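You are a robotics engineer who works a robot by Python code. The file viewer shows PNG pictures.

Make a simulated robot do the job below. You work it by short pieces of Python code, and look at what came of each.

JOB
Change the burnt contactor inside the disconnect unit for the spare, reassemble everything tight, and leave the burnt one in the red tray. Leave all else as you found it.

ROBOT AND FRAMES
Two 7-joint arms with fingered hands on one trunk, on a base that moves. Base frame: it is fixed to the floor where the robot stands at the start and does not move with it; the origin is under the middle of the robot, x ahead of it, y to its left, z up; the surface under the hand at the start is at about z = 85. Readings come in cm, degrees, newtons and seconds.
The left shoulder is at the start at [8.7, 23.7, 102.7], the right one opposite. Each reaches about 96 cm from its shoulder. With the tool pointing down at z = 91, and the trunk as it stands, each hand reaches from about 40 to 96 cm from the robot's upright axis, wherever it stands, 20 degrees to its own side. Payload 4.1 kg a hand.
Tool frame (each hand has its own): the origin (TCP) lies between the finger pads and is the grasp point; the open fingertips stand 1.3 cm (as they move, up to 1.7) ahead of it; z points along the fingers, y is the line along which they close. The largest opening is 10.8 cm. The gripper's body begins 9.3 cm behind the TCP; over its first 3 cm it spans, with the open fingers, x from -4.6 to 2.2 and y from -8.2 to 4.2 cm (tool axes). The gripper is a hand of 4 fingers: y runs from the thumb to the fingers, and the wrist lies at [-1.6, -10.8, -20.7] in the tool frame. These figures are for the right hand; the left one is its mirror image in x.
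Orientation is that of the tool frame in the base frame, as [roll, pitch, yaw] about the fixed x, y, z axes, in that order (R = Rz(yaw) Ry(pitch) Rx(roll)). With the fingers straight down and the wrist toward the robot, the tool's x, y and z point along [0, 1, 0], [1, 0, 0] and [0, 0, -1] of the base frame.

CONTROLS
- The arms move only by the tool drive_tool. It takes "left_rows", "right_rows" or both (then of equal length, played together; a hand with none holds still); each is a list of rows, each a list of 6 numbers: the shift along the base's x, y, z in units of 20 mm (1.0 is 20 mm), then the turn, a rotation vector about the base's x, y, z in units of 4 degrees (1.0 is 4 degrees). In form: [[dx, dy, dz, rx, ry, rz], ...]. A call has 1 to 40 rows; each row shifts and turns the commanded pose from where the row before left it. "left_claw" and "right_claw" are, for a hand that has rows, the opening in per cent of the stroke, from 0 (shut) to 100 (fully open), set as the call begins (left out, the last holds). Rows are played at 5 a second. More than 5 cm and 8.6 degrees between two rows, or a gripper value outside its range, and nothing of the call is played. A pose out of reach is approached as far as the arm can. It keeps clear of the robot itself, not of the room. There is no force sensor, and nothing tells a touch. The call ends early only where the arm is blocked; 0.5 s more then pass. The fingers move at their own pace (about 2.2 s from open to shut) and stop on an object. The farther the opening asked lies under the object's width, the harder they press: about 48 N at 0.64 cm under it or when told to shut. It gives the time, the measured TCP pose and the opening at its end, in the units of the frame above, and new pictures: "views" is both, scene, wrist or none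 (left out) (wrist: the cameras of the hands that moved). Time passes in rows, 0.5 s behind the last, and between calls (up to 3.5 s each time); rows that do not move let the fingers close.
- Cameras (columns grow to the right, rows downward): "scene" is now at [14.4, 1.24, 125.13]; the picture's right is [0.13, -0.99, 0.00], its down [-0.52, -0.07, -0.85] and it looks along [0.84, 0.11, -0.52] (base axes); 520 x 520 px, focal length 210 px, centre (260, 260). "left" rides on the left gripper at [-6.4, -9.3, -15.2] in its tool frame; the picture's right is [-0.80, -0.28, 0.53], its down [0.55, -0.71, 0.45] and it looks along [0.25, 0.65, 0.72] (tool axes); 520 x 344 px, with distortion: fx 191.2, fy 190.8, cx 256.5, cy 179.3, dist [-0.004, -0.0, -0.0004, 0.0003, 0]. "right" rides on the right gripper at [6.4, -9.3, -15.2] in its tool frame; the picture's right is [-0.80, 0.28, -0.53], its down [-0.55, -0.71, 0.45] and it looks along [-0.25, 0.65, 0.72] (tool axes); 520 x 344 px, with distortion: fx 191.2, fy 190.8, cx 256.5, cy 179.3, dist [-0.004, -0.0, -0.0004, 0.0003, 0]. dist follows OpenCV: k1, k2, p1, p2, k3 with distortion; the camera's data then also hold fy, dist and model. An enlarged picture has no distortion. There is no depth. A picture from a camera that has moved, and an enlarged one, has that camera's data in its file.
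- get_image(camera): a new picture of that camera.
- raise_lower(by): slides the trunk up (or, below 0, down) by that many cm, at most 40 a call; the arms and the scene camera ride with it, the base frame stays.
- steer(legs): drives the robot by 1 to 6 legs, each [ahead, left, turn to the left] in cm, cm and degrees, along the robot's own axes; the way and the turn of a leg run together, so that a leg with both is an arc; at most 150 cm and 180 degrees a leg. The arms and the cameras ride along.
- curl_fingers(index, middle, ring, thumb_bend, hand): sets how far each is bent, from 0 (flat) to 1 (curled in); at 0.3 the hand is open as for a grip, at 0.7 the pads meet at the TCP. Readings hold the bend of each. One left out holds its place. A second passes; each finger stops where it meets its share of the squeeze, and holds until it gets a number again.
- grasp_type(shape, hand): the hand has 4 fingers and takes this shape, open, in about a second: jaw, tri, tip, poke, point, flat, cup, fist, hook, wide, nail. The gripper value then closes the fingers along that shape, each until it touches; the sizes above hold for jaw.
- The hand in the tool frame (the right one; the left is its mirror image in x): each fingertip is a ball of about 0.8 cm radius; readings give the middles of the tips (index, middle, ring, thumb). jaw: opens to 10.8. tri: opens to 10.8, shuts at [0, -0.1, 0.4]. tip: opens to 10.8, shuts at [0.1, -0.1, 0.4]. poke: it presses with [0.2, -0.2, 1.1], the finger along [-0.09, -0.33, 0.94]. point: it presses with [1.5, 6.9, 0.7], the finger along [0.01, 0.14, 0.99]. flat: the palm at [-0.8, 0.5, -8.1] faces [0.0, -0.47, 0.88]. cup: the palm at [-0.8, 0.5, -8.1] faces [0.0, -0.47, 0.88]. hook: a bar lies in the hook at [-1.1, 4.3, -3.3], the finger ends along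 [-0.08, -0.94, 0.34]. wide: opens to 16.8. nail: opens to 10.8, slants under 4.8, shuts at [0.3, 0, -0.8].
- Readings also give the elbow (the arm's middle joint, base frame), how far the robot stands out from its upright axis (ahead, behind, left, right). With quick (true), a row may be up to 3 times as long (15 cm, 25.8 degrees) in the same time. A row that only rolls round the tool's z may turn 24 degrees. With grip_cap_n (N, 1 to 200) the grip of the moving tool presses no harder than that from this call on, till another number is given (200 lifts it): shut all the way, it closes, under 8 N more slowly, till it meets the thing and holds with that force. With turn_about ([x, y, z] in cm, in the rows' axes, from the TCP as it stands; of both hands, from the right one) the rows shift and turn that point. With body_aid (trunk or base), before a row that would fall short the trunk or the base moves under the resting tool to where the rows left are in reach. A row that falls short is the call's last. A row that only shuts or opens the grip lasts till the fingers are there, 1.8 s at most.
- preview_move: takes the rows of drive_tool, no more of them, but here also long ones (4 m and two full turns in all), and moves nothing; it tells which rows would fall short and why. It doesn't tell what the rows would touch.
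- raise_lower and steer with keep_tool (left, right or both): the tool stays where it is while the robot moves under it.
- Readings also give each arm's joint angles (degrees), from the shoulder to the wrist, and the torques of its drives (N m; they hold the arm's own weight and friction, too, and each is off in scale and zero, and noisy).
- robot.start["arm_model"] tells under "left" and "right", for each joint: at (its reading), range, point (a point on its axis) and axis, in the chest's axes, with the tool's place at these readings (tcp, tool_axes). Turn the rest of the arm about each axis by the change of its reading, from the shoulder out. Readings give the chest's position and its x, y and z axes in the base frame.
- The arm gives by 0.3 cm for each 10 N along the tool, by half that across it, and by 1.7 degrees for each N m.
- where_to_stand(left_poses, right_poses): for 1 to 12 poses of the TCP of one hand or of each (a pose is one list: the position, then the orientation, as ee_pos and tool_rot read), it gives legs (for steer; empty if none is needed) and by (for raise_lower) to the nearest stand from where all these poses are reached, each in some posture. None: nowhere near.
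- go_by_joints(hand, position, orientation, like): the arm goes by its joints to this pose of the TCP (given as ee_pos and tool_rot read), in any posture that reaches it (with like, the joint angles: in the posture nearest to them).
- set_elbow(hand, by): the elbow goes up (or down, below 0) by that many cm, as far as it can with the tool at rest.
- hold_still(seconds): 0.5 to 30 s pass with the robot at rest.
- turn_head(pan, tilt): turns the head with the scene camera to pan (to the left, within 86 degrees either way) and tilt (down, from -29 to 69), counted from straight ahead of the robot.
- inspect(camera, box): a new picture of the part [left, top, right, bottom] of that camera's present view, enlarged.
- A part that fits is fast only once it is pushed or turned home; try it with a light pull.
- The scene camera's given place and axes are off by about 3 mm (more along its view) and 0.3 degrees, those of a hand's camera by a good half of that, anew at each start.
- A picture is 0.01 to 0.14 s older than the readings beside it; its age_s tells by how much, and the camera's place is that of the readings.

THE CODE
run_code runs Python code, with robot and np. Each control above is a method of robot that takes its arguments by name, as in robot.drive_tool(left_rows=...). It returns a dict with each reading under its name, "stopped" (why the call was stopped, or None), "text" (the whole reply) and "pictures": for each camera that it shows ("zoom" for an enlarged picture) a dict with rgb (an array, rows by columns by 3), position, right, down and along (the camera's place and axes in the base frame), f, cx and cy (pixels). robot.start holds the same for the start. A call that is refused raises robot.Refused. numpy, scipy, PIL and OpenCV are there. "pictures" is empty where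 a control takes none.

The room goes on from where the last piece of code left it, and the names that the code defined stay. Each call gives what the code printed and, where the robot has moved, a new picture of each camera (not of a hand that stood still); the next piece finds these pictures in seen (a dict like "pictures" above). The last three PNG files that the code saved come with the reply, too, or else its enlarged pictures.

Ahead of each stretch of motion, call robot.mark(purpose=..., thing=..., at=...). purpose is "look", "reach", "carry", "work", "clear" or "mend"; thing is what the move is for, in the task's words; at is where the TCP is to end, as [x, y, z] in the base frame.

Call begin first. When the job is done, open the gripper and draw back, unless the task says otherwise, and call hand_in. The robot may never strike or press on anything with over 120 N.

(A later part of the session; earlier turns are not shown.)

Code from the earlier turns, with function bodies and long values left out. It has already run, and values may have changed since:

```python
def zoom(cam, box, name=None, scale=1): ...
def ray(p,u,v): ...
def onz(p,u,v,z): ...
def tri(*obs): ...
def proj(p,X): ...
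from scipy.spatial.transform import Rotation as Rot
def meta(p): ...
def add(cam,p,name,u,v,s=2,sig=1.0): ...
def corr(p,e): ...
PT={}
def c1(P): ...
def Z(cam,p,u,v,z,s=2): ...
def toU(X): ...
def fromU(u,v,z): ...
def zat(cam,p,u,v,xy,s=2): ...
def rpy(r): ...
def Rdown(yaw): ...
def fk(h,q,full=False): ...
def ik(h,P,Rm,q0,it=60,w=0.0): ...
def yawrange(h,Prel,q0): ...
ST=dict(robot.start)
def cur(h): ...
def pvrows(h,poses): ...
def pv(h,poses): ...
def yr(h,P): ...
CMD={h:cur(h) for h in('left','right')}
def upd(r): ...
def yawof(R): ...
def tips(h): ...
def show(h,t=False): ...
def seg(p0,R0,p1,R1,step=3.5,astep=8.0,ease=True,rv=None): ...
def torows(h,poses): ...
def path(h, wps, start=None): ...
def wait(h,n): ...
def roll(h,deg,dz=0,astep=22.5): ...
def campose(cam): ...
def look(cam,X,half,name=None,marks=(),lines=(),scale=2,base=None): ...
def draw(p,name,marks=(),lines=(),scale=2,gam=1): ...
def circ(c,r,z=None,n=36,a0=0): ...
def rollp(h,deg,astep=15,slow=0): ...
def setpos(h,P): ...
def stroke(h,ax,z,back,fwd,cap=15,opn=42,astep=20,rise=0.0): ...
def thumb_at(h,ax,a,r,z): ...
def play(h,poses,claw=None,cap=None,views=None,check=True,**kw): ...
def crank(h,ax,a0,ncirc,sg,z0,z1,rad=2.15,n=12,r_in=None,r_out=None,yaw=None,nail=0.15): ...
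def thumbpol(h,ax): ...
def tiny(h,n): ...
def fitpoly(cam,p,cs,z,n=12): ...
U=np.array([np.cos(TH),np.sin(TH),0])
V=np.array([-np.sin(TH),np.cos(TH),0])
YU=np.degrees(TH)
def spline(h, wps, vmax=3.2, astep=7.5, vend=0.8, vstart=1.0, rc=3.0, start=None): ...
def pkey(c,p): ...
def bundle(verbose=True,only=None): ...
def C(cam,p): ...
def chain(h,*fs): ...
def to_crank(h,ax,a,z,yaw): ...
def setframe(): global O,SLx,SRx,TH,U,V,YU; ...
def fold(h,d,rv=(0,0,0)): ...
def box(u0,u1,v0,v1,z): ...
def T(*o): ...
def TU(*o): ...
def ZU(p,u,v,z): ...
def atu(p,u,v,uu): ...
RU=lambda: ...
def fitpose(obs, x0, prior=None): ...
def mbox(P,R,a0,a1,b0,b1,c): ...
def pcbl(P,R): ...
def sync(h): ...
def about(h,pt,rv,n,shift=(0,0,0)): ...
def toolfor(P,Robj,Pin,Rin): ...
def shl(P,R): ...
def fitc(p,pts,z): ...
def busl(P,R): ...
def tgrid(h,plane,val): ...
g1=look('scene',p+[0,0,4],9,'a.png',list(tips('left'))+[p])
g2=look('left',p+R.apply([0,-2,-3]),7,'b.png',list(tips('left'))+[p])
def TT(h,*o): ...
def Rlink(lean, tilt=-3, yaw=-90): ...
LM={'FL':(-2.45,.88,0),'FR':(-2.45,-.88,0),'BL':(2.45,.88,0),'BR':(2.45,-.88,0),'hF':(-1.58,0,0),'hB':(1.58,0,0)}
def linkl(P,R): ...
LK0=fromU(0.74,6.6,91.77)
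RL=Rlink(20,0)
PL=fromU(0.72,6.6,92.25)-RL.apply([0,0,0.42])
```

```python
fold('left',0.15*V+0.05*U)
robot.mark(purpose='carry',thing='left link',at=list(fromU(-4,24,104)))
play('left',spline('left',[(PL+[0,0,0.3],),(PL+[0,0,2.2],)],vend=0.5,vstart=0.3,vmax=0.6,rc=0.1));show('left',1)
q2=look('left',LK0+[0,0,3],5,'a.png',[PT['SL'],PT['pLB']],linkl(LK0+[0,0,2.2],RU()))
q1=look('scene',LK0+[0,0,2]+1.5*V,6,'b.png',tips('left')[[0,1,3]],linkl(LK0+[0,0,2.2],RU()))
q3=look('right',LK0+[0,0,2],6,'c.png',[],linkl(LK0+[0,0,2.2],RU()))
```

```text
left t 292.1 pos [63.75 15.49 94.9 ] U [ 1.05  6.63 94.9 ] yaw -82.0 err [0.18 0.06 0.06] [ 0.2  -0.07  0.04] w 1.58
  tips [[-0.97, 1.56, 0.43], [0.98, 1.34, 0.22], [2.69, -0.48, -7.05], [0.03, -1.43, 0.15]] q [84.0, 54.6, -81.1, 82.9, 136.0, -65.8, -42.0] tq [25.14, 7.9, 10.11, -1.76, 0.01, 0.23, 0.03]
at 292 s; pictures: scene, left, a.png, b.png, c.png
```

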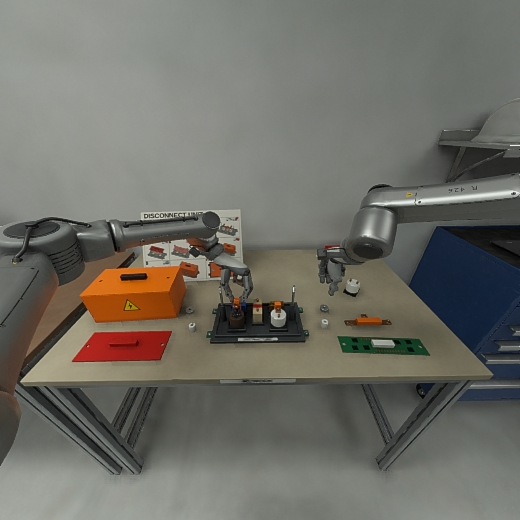

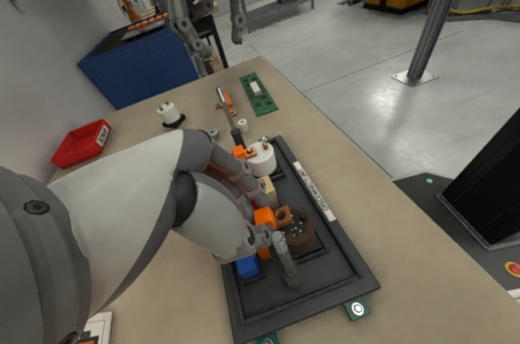

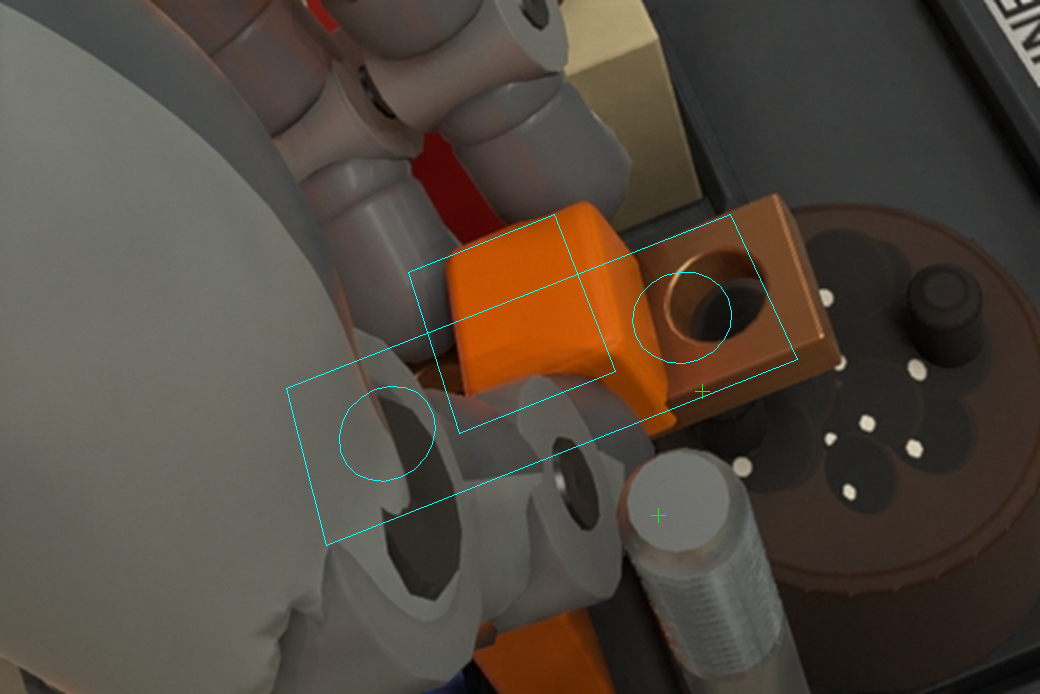

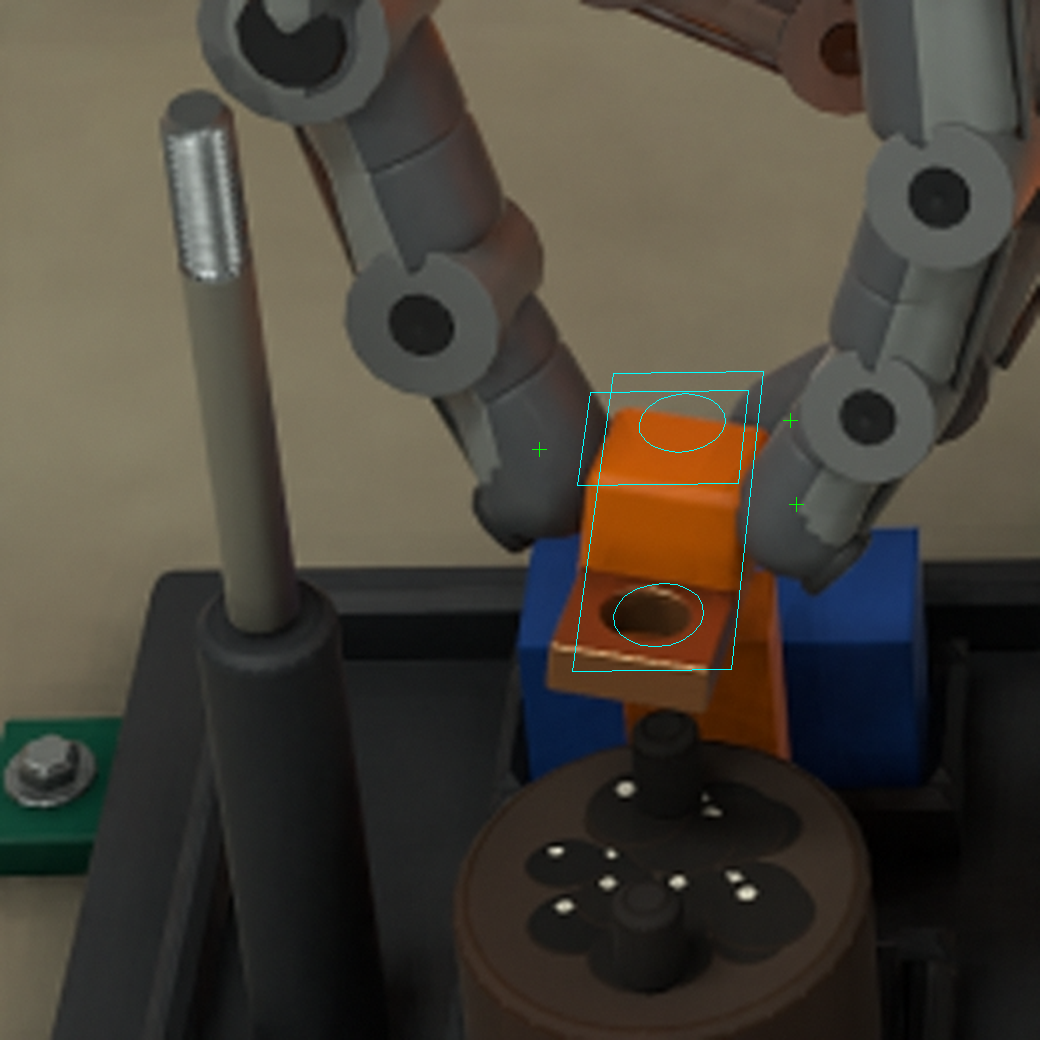

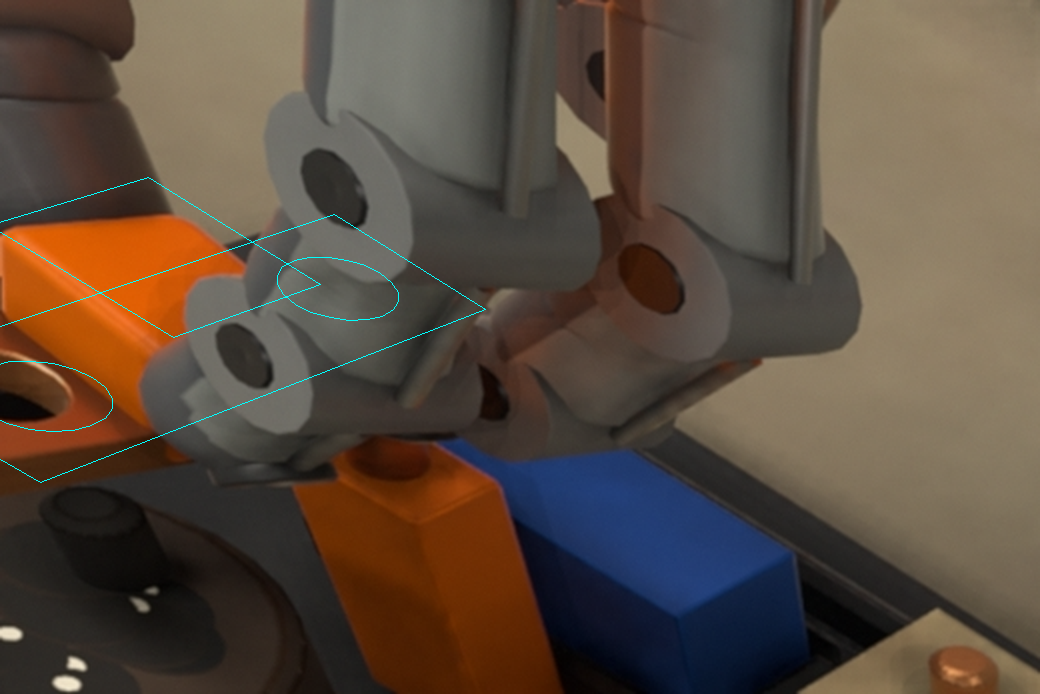

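```python
LM.update({'FL0':(-2.45,.88,-.59),'FR0':(-2.45,-.88,-.59),'kFL':(-.72,.85,1.15),'kFR':(-.72,-.85,1.15),'kBL':(.72,.85,1.15),'kBR':(.72,-.85,1.15)})
ob=[(q1,LM[n],u,v) for n,u,v in [('FL',551,646),('FR',709,667),('FL0',547,686),('FR0',705,710),('hF',649,614),('kFL',590,474),('kBL',617,409),('kBR',767,429)]]
ob+=[(q2,LM[n],u,v) for n,u,v in [('FL',824,338),('FR',777,194),('hF',715,294),('kFR',583,203),('kBR',447,257),('FL0',841,364)]]
Pk,Rk,xk=fitpose(ob,[.7,6.6,93.8,5,15,-7])
for n in('FL0','FR0','hB'):print(n,toU(Pk+Rk.apply(LM[n])))
print(toU(Pk+Rk.apply([2.45,-.88,-.59])),toU(Pk+Rk.apply([2.45,.88,-.59])))
print(Rk.inv().apply(tips('left')[[0,1,3]]-Pk))
draw(q1,'b.png',[],linkl(Pk,Rk))
```

```text
pose [ 0.31  6.54 94.01  5.76 11.86 -6.49] sd [0.01 0.02 0.02 0.9  0.6  0.45] rms 1.00
FL0 [-2.08  7.73 94.03]
FR0 [-2.29  5.99 93.88]
hB [ 1.85  6.38 93.68]
[ 2.47  5.49 92.85] [ 2.69  7.23 93.  ]
[[-0.33 -1.42  0.88]
 [ 1.59 -1.01  0.79]
 [ 0.38  1.65  0.69]]
at 292 s; pictures: b.png
```

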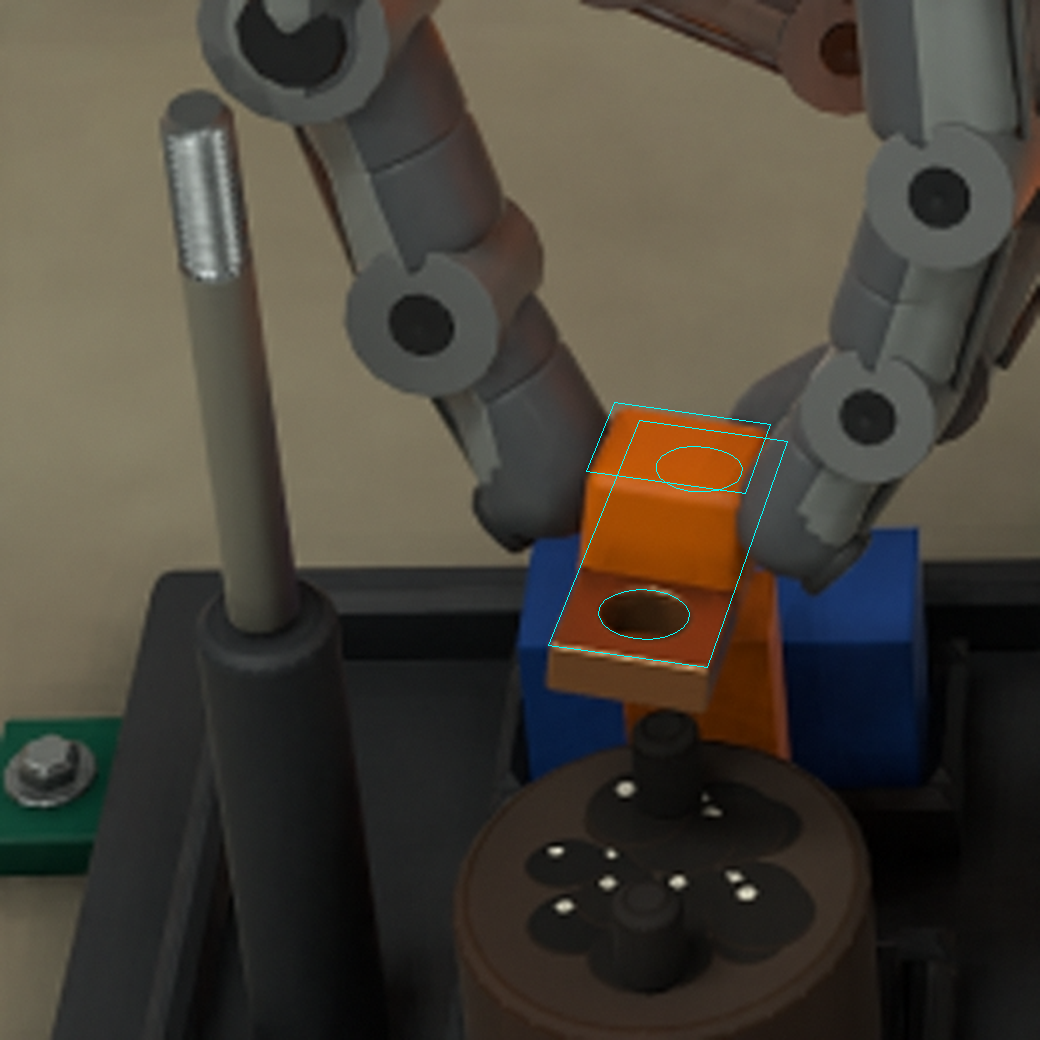

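```python
p,R=CMD['left'];Rin=R.inv()*Rk;Pin=R.inv().apply(Pk-p)
LKP=fromU(-11.5,19,85.75)
Pt,Rt=toolfor(LKP,RU(),Pin,Rin);print(toU(Pt))
play('left',spline('left',[(fromU(0.6,4.8,98),),(fromU(-11,6,97.5),Rt),(Pt+[0,0,5],),(Pt+[0,0,0.9],)],vmax=2.4,vend=0.6,rc=2));show('left',1)
q2=look('left',LKP+[0,0,1.5],5,'a.png',[],linkl(LKP+[0,0,.9],RU()))
q1=look('scene',LKP+[0,0,1.5],5,'b.png',tips('left')[[0,1,3]],linkl(LKP+[0,0,.9],RU()))
```

```text
[-11.15  19.2   86.66]
left t 296.0 pos [49.75 26.18 87.41] U [-11.33  19.16  87.41] yaw -75.9 err [-0.18 -0.06 -0.15] [-0.07  0.09  0.19] w 1.47
  tips [[-0.85, 1.52, 0.38], [0.91, 1.32, 0.4], [2.69, -0.48, -7.05], [0.03, -1.43, 0.15]] q [73.3, 83.7, -88.9, 120.1, 129.1, -35.9, -49.4] tq [16.05, 8.33, 8.75, -0.55, -0.18, 0.49, 0.1]
at 296 s; pictures: scene, left, a.png, b.png
```

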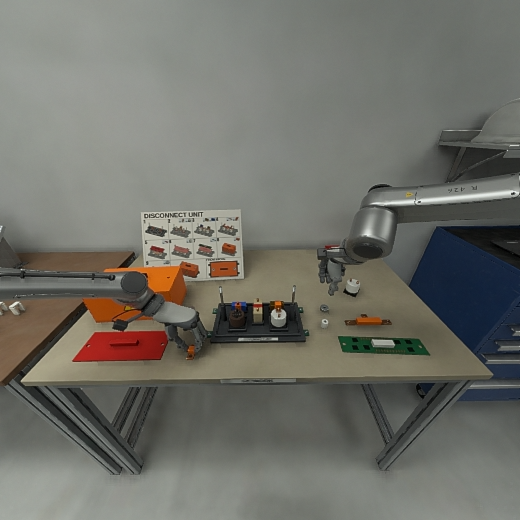

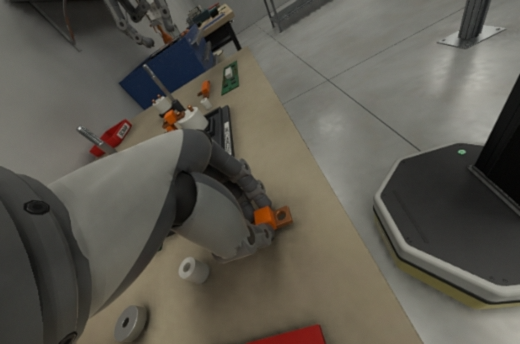

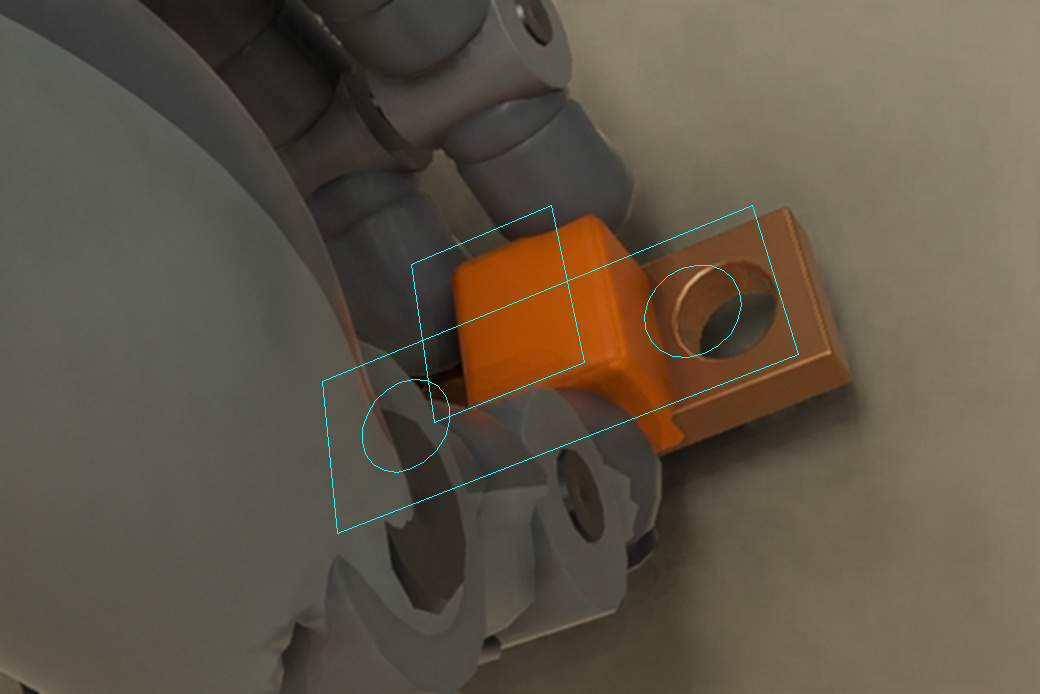

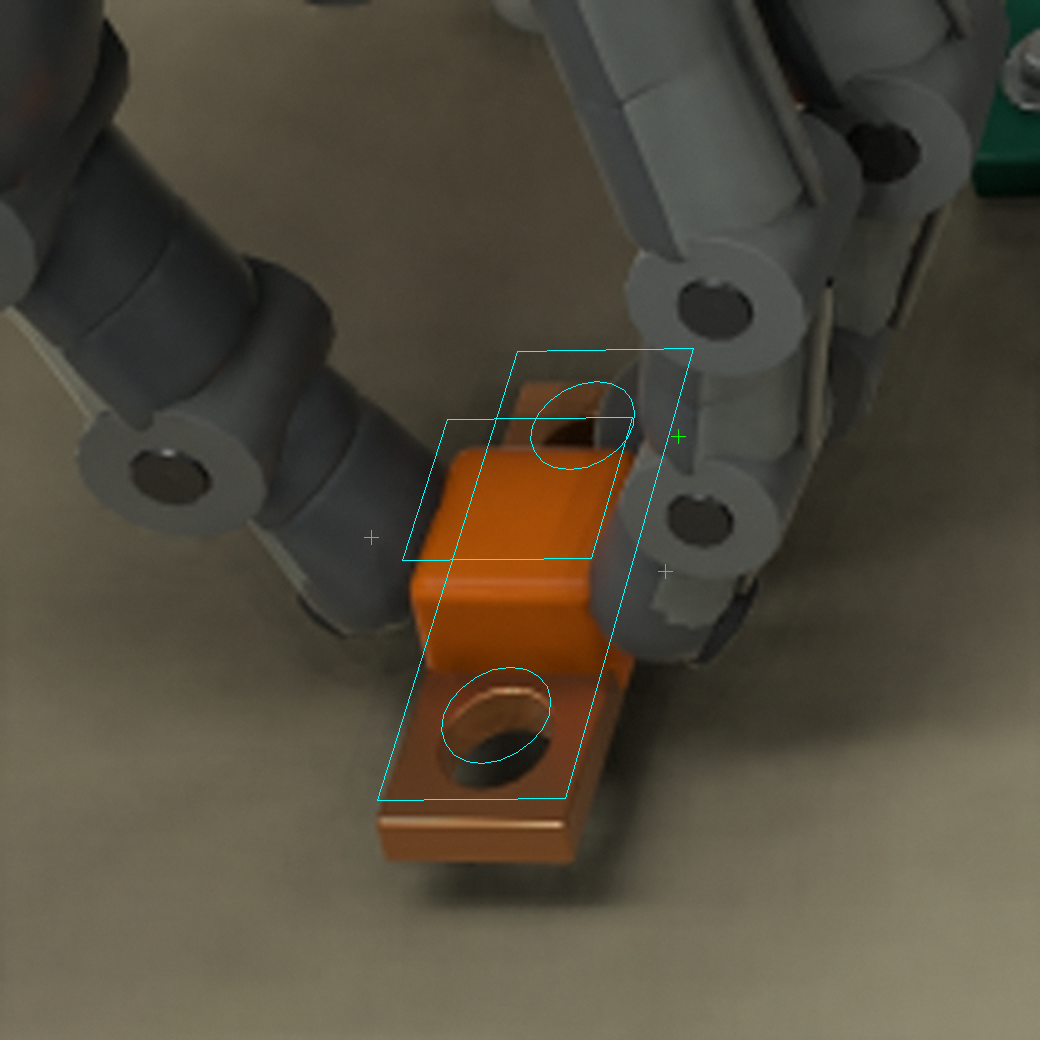

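```python
print(Pt,toU(Pt))
show('left',1);show('right',1)
print(list(ST.keys()))
print(PT)
```

```text
[49.93 26.24 86.66] [-11.15  19.2   86.66]
left t 296.0 pos [49.75 26.18 87.41] U [-11.33  19.16  87.41] yaw -75.9 err [-0.18 -0.06 -0.15] [-0.07  0.09  0.19] w 1.47
  tips [[-0.85, 1.52, 0.38], [0.91, 1.32, 0.4], [2.69, -0.48, -7.05], [0.03, -1.43, 0.15]] q [73.3, 83.7, -88.9, 120.1, 129.1, -35.9, -49.4] tq [16.05, 8.33, 8.75, -0.55, -0.18, 0.49, 0.1]
right t 296.0 pos [ 63.45 -11.5  103.  ] U [ -3.   -20.05 103.  ] yaw 8.1 err [ 0.01 -0.05  0.  ] [-0.14 -0.42  0.11] w 3.61
  tips [[0.9, 2.59, 0.33], [-0.97, 2.57, 0.46], [-2.75, -0.78, -6.07], [-0.25, -2.57, 0.33]] q [108.9, 58.9, -100.8, 103.2, -103.0, 53.8, -113.0] tq [19.5, 3.17, 10.58, -2.37, 0.32, -0.27, -0.24]
['stopped', 'text', 'time_s', 'left_ee_pos', 'left_tool_rot', 'left_grip_width', 'left_shape', 'left_bend', 'left_fingertips', 'left_joint angles', 'left_joint torques', 'left_elbow', 'right_ee_pos', 'right_tool_rot', 'right_grip_width', 'right_shape', 'right_bend', 'right_fingertips', 'right_joint angles', 'right_joint torques', 'right_elbow', 'trunk travel left (down, up)', 'robot x, y, heading', 'stands out', 'chest position', 'chest axes', 'head pan, tilt', 'pictures', 'arm_model', "right joints allow a turn about the tool's z of", 'right hand out of reach, approached as far as the arm can', "left joints allow a turn about the tool's z of"]
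{'BL': array([69.05, 23.2 , 98.48]), 'BR': array([72.82, -3.62, 98.48]), 'FL': array([54.4 , 21.14, 98.48]), 'FR': array([58.18, -5.68, 98.48]), 'SL': array([ 62.08,  19.85, 100.54]), 'SR': array([ 65.19,  -2.29, 100.54]), 'bFL': array([54.4 , 21.14, 86.38]), 'bFR': array([58.18, -5.68, 86.38]), 'scBL': array([66.38, 24.77, 86.06]), 'scBR': array([70.72, -5.71, 86.05]), 'scFL': array([56.55, 23.32, 86.06]), 'scFR': array([60.86, -7.1 , 86.06]), 'bBR': array([72.83, -3.62, 86.39]), 'NR': array([ 71.79, -13.95,  86.8 ]), 'NL': array([65.06, 33.13, 86.8 ]), 'pLP': array([65.07, 15.65, 92.16]), 'SPL': array([57.88, 29.34, 87.38]), 'SPR': array([ 64.55, -13.17,  87.38]), 'busBL': array([60.03, 15.94, 91.77]), 'busBR': array([62.13,  0.92, 91.77]), 'busFL': array([58.32, 15.67, 91.77]), 'busFR': array([60.48,  0.71, 91.77]), 'lkBL': array([65.72, 16.63, 91.77]), 'lkBR': array([65.97, 14.9 , 91.77]), 'lkFL': array([60.87, 15.95, 91.77]), 'lkFR': array([61.16, 14.2 , 91.77]), 'pFB': array([67.23,  9.3 , 92.23]), 'pFF': array([62.8 ,  8.66, 92.23]), 'pLB': array([61.92, 15.2 , 92.23]), 'pLF': array([59.35, 14.84, 92.23]), 'pRB': array([63.65,  2.15, 92.23]), 'pRF': array([61.09,  1.79, 92.23])}
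at 296 s; pictures: none, as the robot has not moved
```

```python
print(CMD['left'][0],toU(CMD['left'][0]))
robot.mark(purpose='carry',thing='left link',at=list(map(float,Pt)))
play('left',path('left',[(Pt,None,0.4)]))
show('left',1)
robot.mark(purpose='clear',thing='left link',at=list(map(float,Pt)))
play('left',wait('left',3),claw=28)
show('left',1)
look('scene',fromU(-11.8,18.9,86),45,'a.png')
```

```text
[49.93 26.24 87.56] [-11.15  19.2   87.56]
left t 297.3 pos [49.78 26.34 86.6 ] U [-11.28  19.32  86.6 ] yaw -75.9 err [-0.15  0.1  -0.06] [-0.05 -0.    0.19] w 1.45
  tips [[-0.85, 1.52, 0.38], [0.91, 1.32, 0.4], [2.69, -0.48, -7.05], [0.03, -1.43, 0.15]] q [72.2, 83.2, -88.7, 119.2, 129.1, -35.6, -50.4] tq [14.1, 8.02, 7.66, -0.92, -0.23, 0.2, 0.03]
left t 299.1 pos [49.69 26.35 86.59] U [-11.36  19.34  86.59] yaw -76.0 err [-0.24  0.11 -0.07] [0.03 0.12 0.17] w 3.2
  tips [[-1.04, 2.3, 0.41], [0.99, 2.26, 0.41], [2.65, -0.68, -5.97], [0.12, -2.31, 0.21]] q [72.2, 83.1, -88.8, 119.2, 129.0, -35.7, -50.3] tq [16.05, 8.14, 8.32, -0.24, -0.02, 0.38, 0.12]
at 299 s; pictures: scene, left, a.png
```

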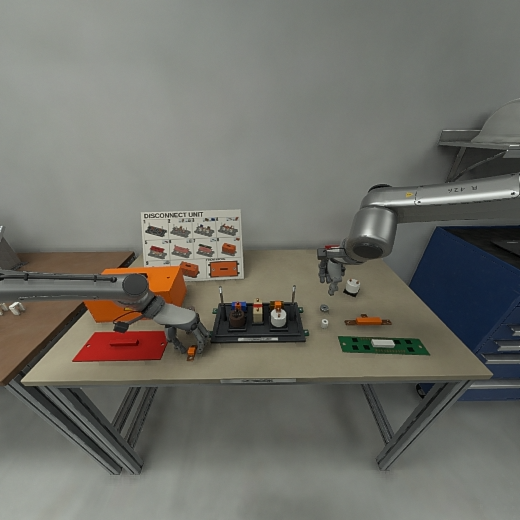

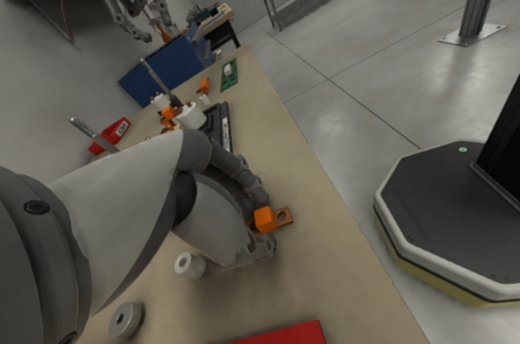

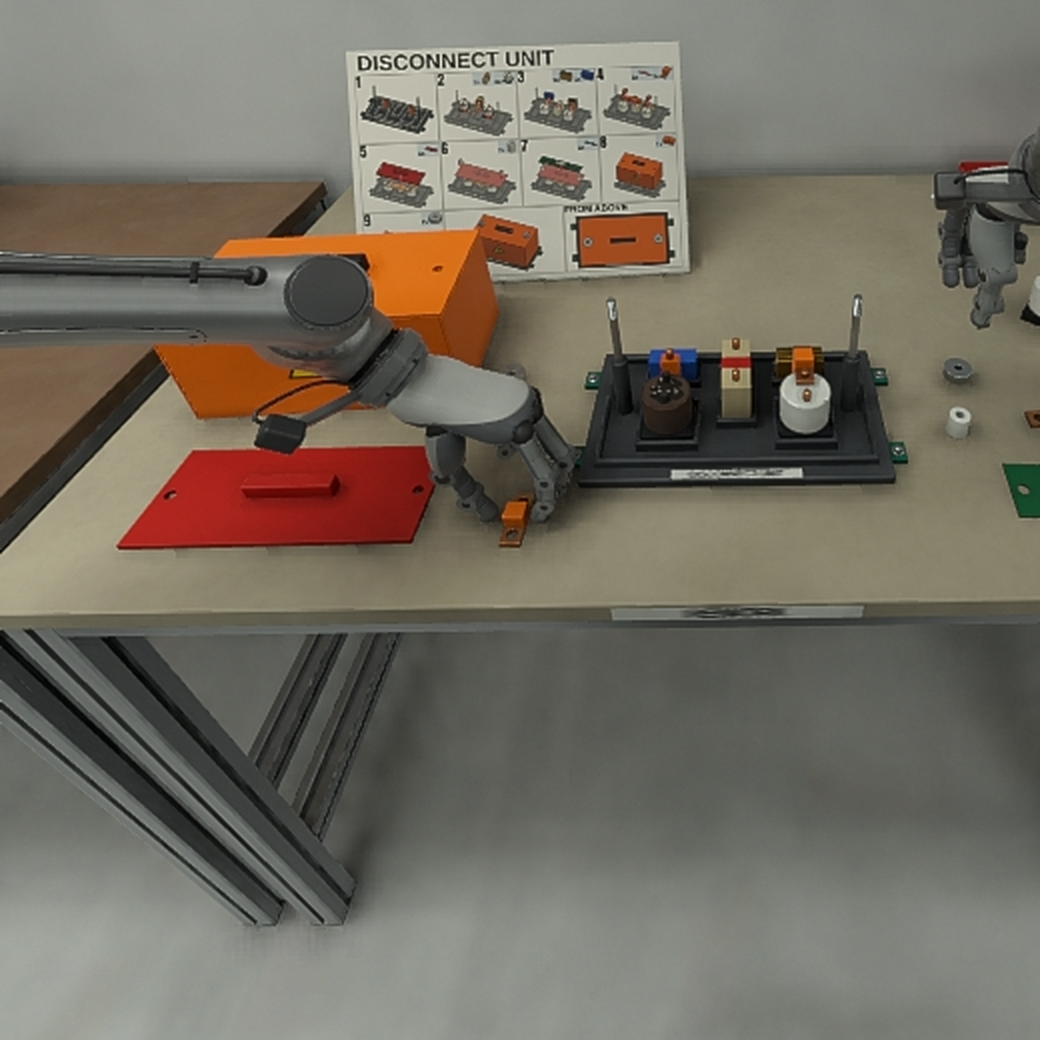

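```python
p0,R0=CMD['left']
Pp=fromU(-13,21,104.5)
robot.mark(purpose='clear',thing='left link',at=list(map(float,Pp)))
ps=spline('left',[(p0+np.array([0,0,4.0]),R0),(Pp,R0)],vmax=3.2,vstart=0.8,vend=1.0)
play('left',ps)
show('left',1)
C0=fromU(-2.15,6.58,89.5)
def tipc(P,Rm,w,h='right'):
    out=[]
    s=1 if h=='right' else -1
    for x,y in [(0.9*s,w/2+0.8),(-0.97*s,w/2+0.8),(-0.25*s,-w/2-0.8)]:
        c=P+Rm.apply([x,y,0.35]); out.append(circ(c,0.8,c[2]))
    return out
Rc=Rdown(YU-50)
look('scene',C0,22,'a.png',lines=tipc(fromU(-2.15,6.58,89.8),Rc,5.5))
```

```text
left t 301.5 pos [ 47.73  27.89 104.5 ] U [-13.09  21.14 104.5 ] yaw -75.7 err [-0.11  0.12  0.  ] [-0.07  0.09  0.39] w 3.2
  tips [[-1.04, 2.3, 0.41], [0.99, 2.26, 0.41], [2.65, -0.68, -5.97], [0.12, -2.31, 0.21]] q [85.5, 95.9, -77.8, 123.6, 139.6, -53.5, -41.2] tq [12.96, 3.79, 8.77, -3.33, -0.06, 0.43, 0.04]
at 302 s; pictures: scene, left, a.png
```

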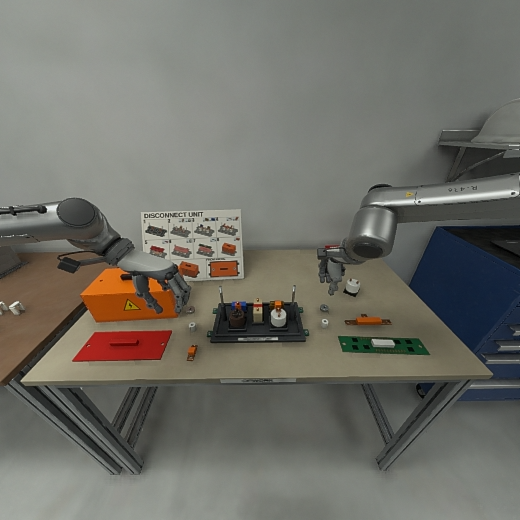

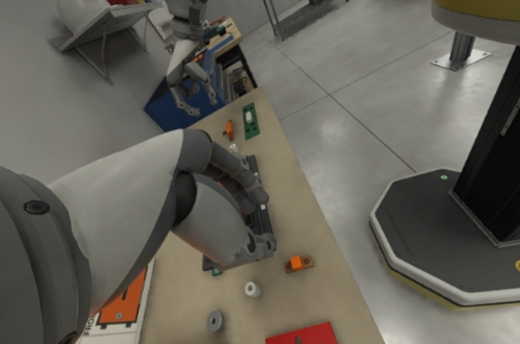

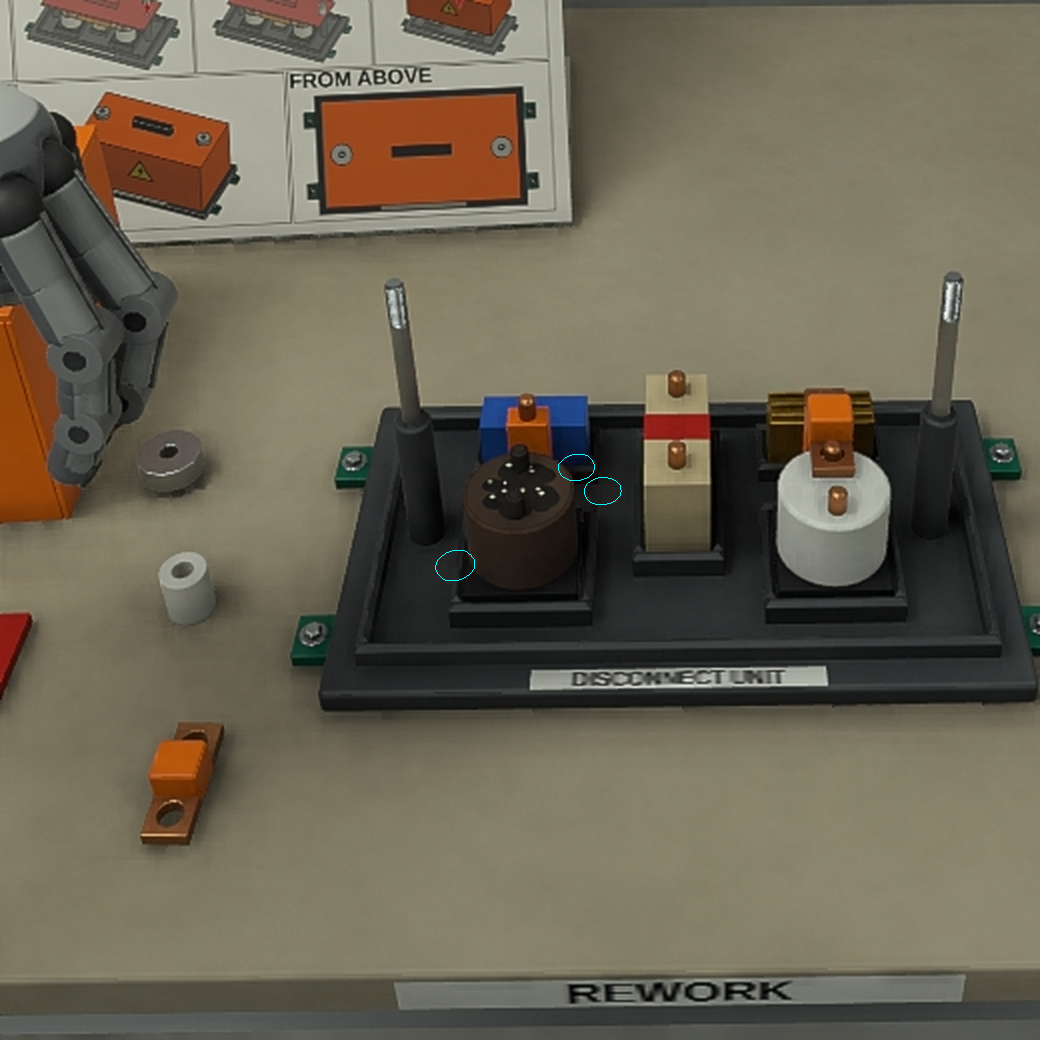

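```python
from scipy.spatial.transform import Rotation as Rot
def rows_of(h,poses):
    p,R=CMD[h]; rows=[]
    for q,Q in poses:
        rows.append([float(x) for x in np.r_[(q-p)/2.0,np.degrees((Q*R.inv()).as_rotvec())/4.0]]); p,R=q,Q
    return rows
def play2(pl,pr,lclaw=None,rclaw=None,views=None,check=True,**kw):
    n=max(len(pl),len(pr))
    pl=list(pl)+[pl[-1]]*(n-len(pl)); pr=list(pr)+[pr[-1]]*(n-len(pr))
    a=dict(left_rows=rows_of('left',pl),right_rows=rows_of('right',pr))
    if check:
        t=robot.preview_move(**a)['text']
        if 'short' in t and 'no row' not in t.lower() and 'none' not in t.lower(): print(t)
    if lclaw is not None:a['left_claw']=lclaw
    if rclaw is not None:a['right_claw']=rclaw
    if views:a['views']=views
    r=robot.drive_tool(**a,**kw); upd(r)
    CMD['left']=pl[-1];CMD['right']=pr[-1]
    if r['stopped']: print('STOPPED',r['stopped'])
    return r
print(type(CMD['left']))
pl=spline('left',[(fromU(-12,38,106),None)] if False else [(fromU(-12,38,106),CMD['left'][1])],vmax=3.5)
Cab=fromU(-2.15,6.58,96.0)
pr=spline('right',[(fromU(-4,-3,104),YU-30),(fromU(-2.15,6.58,103),YU-50),(Cab,YU-50)],vmax=3.2,vend=0.8)
print(len(pl),len(pr))
print(robot.preview_move(left_rows=rows_of('left',pl+[pl[-1]]*(len(pr)-len(pl))),right_rows=rows_of('right',pr))['text'])
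for q,Q in pr: print(np.round(toU(q),1),np.round(Q.as_euler('xyz',degrees=True),0))
def pose6(P,R): return [float(x) for x in np.r_[P,R.as_euler('xyz',degrees=True)]]
for yw in [-42,-20,0]:
    r=robot.where_to_stand(right_poses=[pose6(fromU(42,-42,89),Rdown(yw)),pose6(fromU(42,-42,97),Rdown(yw)),pose6(fromU(14.96,-37.34,88.5),Rdown(YU+1.4))])
    print(yw,r['text'])
```

```text
<class 'tuple'>
9 15
every row is in reach
left fingertips at the last pose, as now bent (base frame): [[45.9, 42.2, 106.0], [47.7, 42.7, 105.7], [49.5, 46.9, 111.4], [45.9, 46.9, 105.4]]
right fingertips at the last pose, as now bent (base frame): [[63.1, 14.0, 95.6], [62.0, 12.6, 95.5], [58.2, 13.5, 102.0], [58.6, 16.6, 95.7]]
[ -3.1 -19.  103.1] [180.   0.  96.]
[ -3.1 -17.5 103.1] [180.   0.  94.]
[ -3.3 -15.2 103.3] [-180.    0.   90.]
[ -3.5 -12.3 103.5] [180.   0.  84.]
[ -3.6  -9.2 103.6] [-180.    0.   79.]
[ -3.8  -6.1 103.8] [-180.    0.   73.]
[ -3.8  -3.  103.9] [180.   0.  68.]
[ -3.4   0.1 103.7] [180.   0.  62.]
[ -2.8   3.1 103.4] [180.   0.  55.]
[ -2.3   5.6 102.6] [180.   0.  49.]
[ -2.2   6.5 100.9] [180.   0.  48.]
[-2.1  6.6 99. ] [180.   0.  48.]
[-2.1  6.6 97.6] [180.   0.  48.]
[-2.1  6.6 96.8] [180.   0.  48.]
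[-2.1  6.6 96. ] [180.   0.  48.]
-42 legs: [[37.5, 0.0, 0.0]]
by: 0.0
-20 legs: [[37.5, 0.0, 0.0]]
by: 0.0
0 legs: [[37.5, 0.0, 0.0]]
by: 0.0
at 302 s; pictures: scene
```

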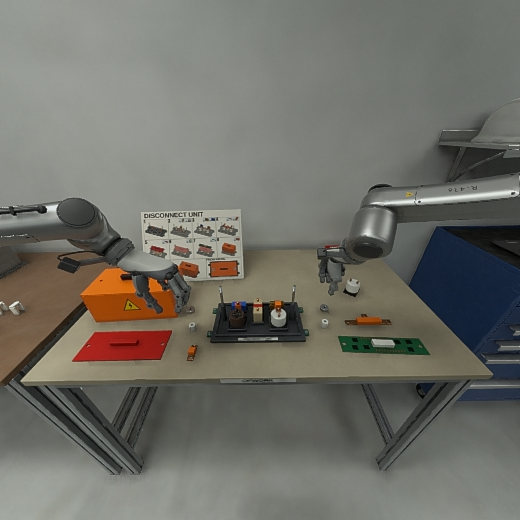

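```python
print(ST['stands out'],ST['chest position'],ST['trunk travel left (down, up)'])
def prev_to(h,P,R,n=12):
    p0,R0=CMD[h]
    rv=(R*R0.inv()).as_rotvec()
    poses=[(p0+(P-p0)*(i+1)/n,Rot.from_rotvec(rv*(i+1)/n)*R0) for i in range(n)]
    return robot.preview_move(**{h+'_rows':rows_of(h,poses)})['text'].split('\n')[0]
PTray=fromU(42.5,-42.5,89)
print(PTray)
for yw in [-42,0]:
  for d in [15,18,20,22,25,28]:
    print(yw,d,prev_to('right',PTray-np.array([d,0,0]),Rdown(yw))[:150])
```

```text
[70.2, 28.9, 66.9, 50.4] [0.51, 0.12, 116.87] [-67.5, 26.5]
[111.63 -27.4   89.  ]
-42 15 right hand would fall short: row 10, 11, 12 (row 10: joint 4 at its end (1 is at the shoulder); short by 0.8 cm and 1.0 degrees; no clear posture reac
-42 18 right hand would fall short: row 11, 12 (row 11: joint 4 at its end (1 is at the shoulder); short by 1.2 cm and 1.0 degrees; no clear posture reaches 
-42 20 right hand would fall short: row 12 (row 12: joint 4 at its end (1 is at the shoulder); short by 2.1 cm and 3.0 degrees; no clear posture reaches the 
-42 22 every row is in reach
-42 25 every row is in reach
-42 28 every row is in reach
0 15 right hand would fall short: row 10, 11, 12 (row 10: joint 7 at its end (1 is at the shoulder); short by 2.2 cm and 0.0 degrees; no clear posture reac
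0 18 right hand would fall short: row 11, 12 (row 11: joint 7 at its end (1 is at the shoulder); short by 2.5 cm and 0.0 degrees; no clear posture reaches 
0 20 right hand would fall short: row 11, 12 (row 11: joint 7 at its end (1 is at the shoulder); short by 0.4 cm and 0.0 degrees; another posture of the ar
0 22 right hand would fall short: row 12 (row 12: joint 7 at its end (1 is at the shoulder); short by 1.0 cm and 0.0 degrees; another posture of the arm re
0 25 every row is in reach
0 28 every row is in reach
at 302 s; pictures: scene
```

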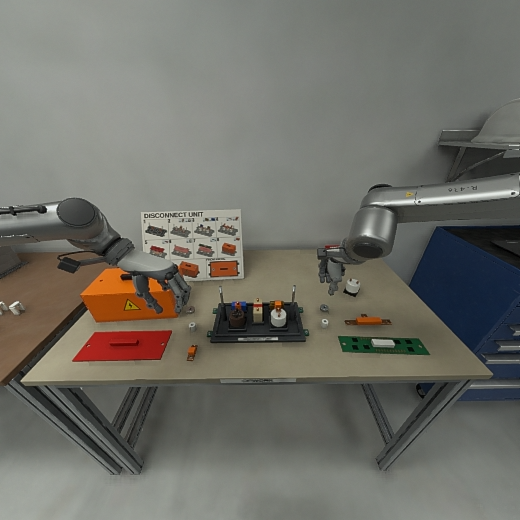

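```python
robot.mark(purpose='reach',thing='burnt contactor',at=list(map(float,fromU(-2.15,6.58,89.8))))
Cab=fromU(-2.1,6.55,94.5)
pr=spline('right',[(fromU(-4.5,-6,104.8),YU-26),(fromU(-2.1,6.55,103.5),YU-50),(Cab,YU-50)],vmax=3.2,vend=0.8)
play2(pl,pr,rclaw=51)
show('left');show('right',1)
look('scene',fromU(-2.15,6.58,91),22,'a.png',lines=tipc(fromU(-2.1,6.55,89.8),Rc,5.5)+tipc(Cab,Rc,5.5))
```

```text
left t 305.7 pos [ 46.33  44.82 106.09] U [-12.12  38.1  106.09] yaw -75.9 err [-0.13  0.08  0.09] [0.14 0.04 0.26] w 3.2
right t 305.7 pos [60.96 15.03 94.39] U [-1.78  6.56 94.39] yaw -42.1 err [ 0.32  0.06 -0.11] [-0.13 -0.15 -0.09] w 5.33
  tips [[0.9, 3.48, 0.36], [-0.91, 3.5, 0.34], [-2.75, -0.78, -6.07], [-0.27, -3.47, 0.24]] q [110.7, 5.0, -101.0, 62.0, -93.3, 86.8, -60.5] tq [21.44, 9.64, 7.33, -2.61, 0.16, 0.49, -0.27]
at 306 s; pictures: scene, right, left, a.png
```

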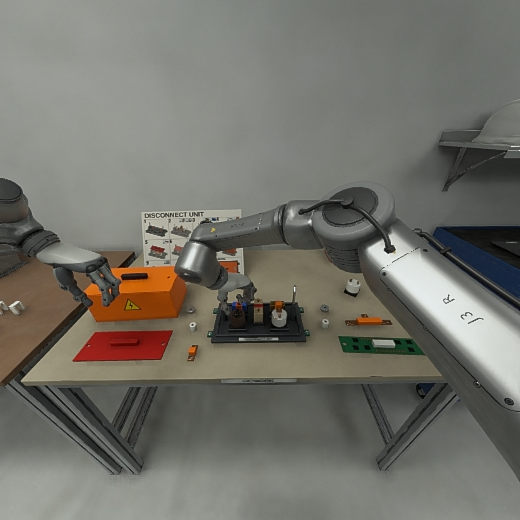

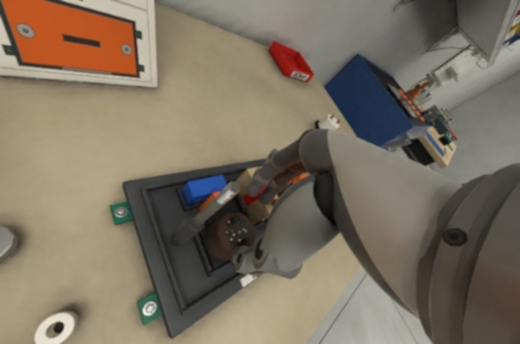

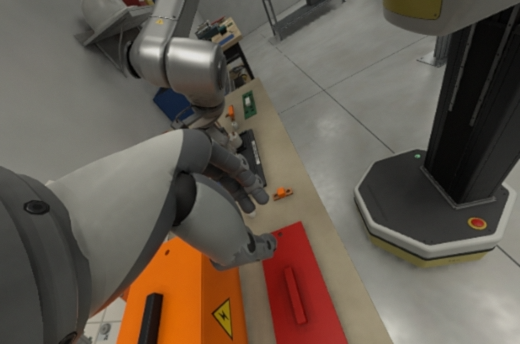

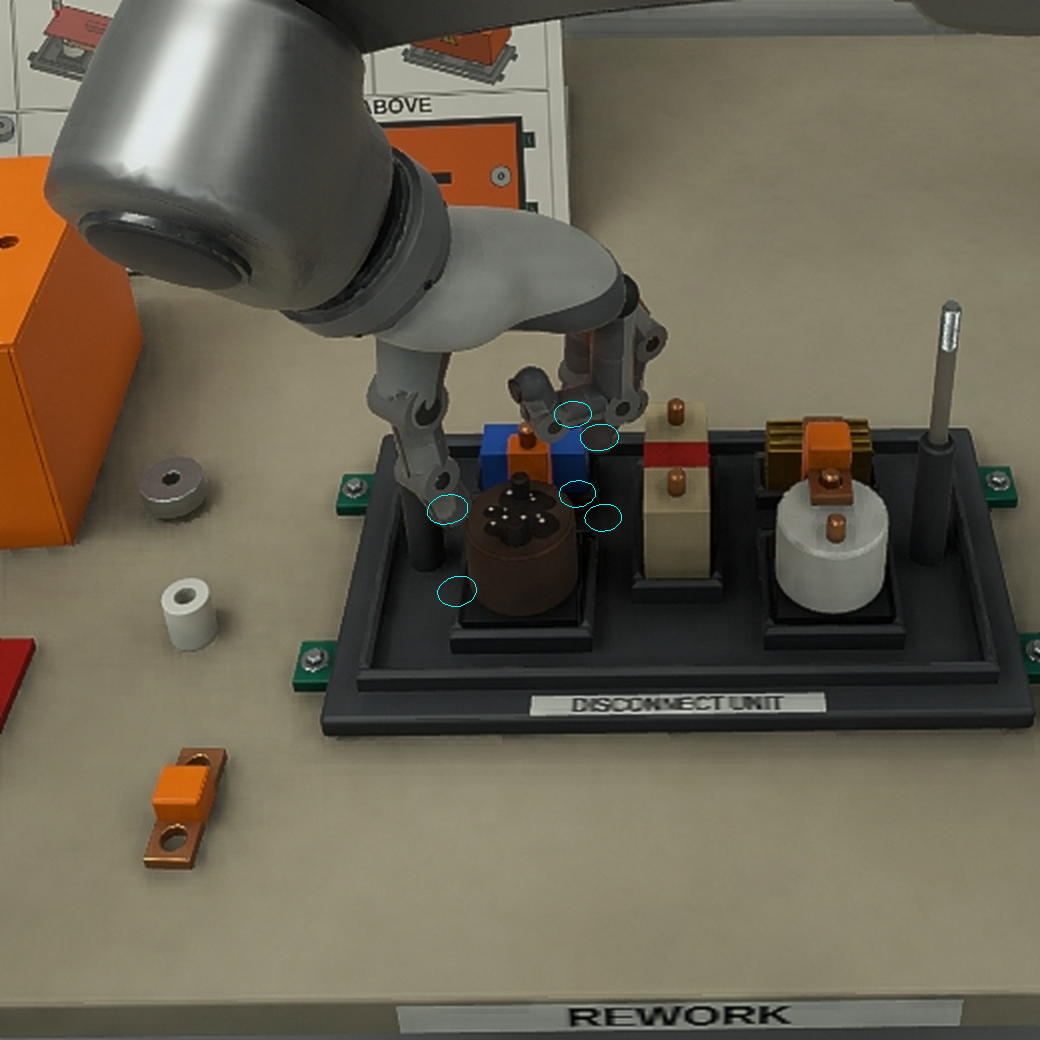

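```python
Cg=fromU(-2.13,6.55,89.9)
play('right',path('right',[(Cg,None,1.3)]))
show('right',1)
play('right',wait('right',6),claw=0,cap=20)
show('right',1)
look('scene',fromU(-2.15,6.58,91),22,'a.png')
```

```text
right t 307.4 pos [60.63 15.05 89.84] U [-2.1   6.63 89.84] yaw -42.0 err [ 0.02  0.08 -0.06] [-0.2  -0.22  0.01] w 5.33
  tips [[0.9, 3.48, 0.36], [-0.91, 3.5, 0.34], [-2.75, -0.78, -6.07], [-0.27, -3.47, 0.24]] q [107.3, 2.6, -103.1, 61.2, -95.4, 84.5, -58.2] tq [21.56, 9.58, 7.38, -3.17, 0.12, 0.64, -0.22]
right t 309.7 pos [60.65 15.03 89.86] U [-2.08  6.61 89.86] yaw -42.1 err [ 0.04  0.06 -0.04] [-0.13 -0.15 -0.09] w 3.77
  tips [[0.88, 2.44, 0.44], [-0.93, 2.51, 0.41], [-2.75, -0.58, -6.95], [-0.12, -3.05, 0.28]] q [107.3, 2.6, -103.1, 61.2, -95.3, 84.5, -58.1] tq [22.22, 9.09, 8.01, -2.62, 0.16, 0.47, -0.24]
at 310 s; pictures: scene, right, a.png
```

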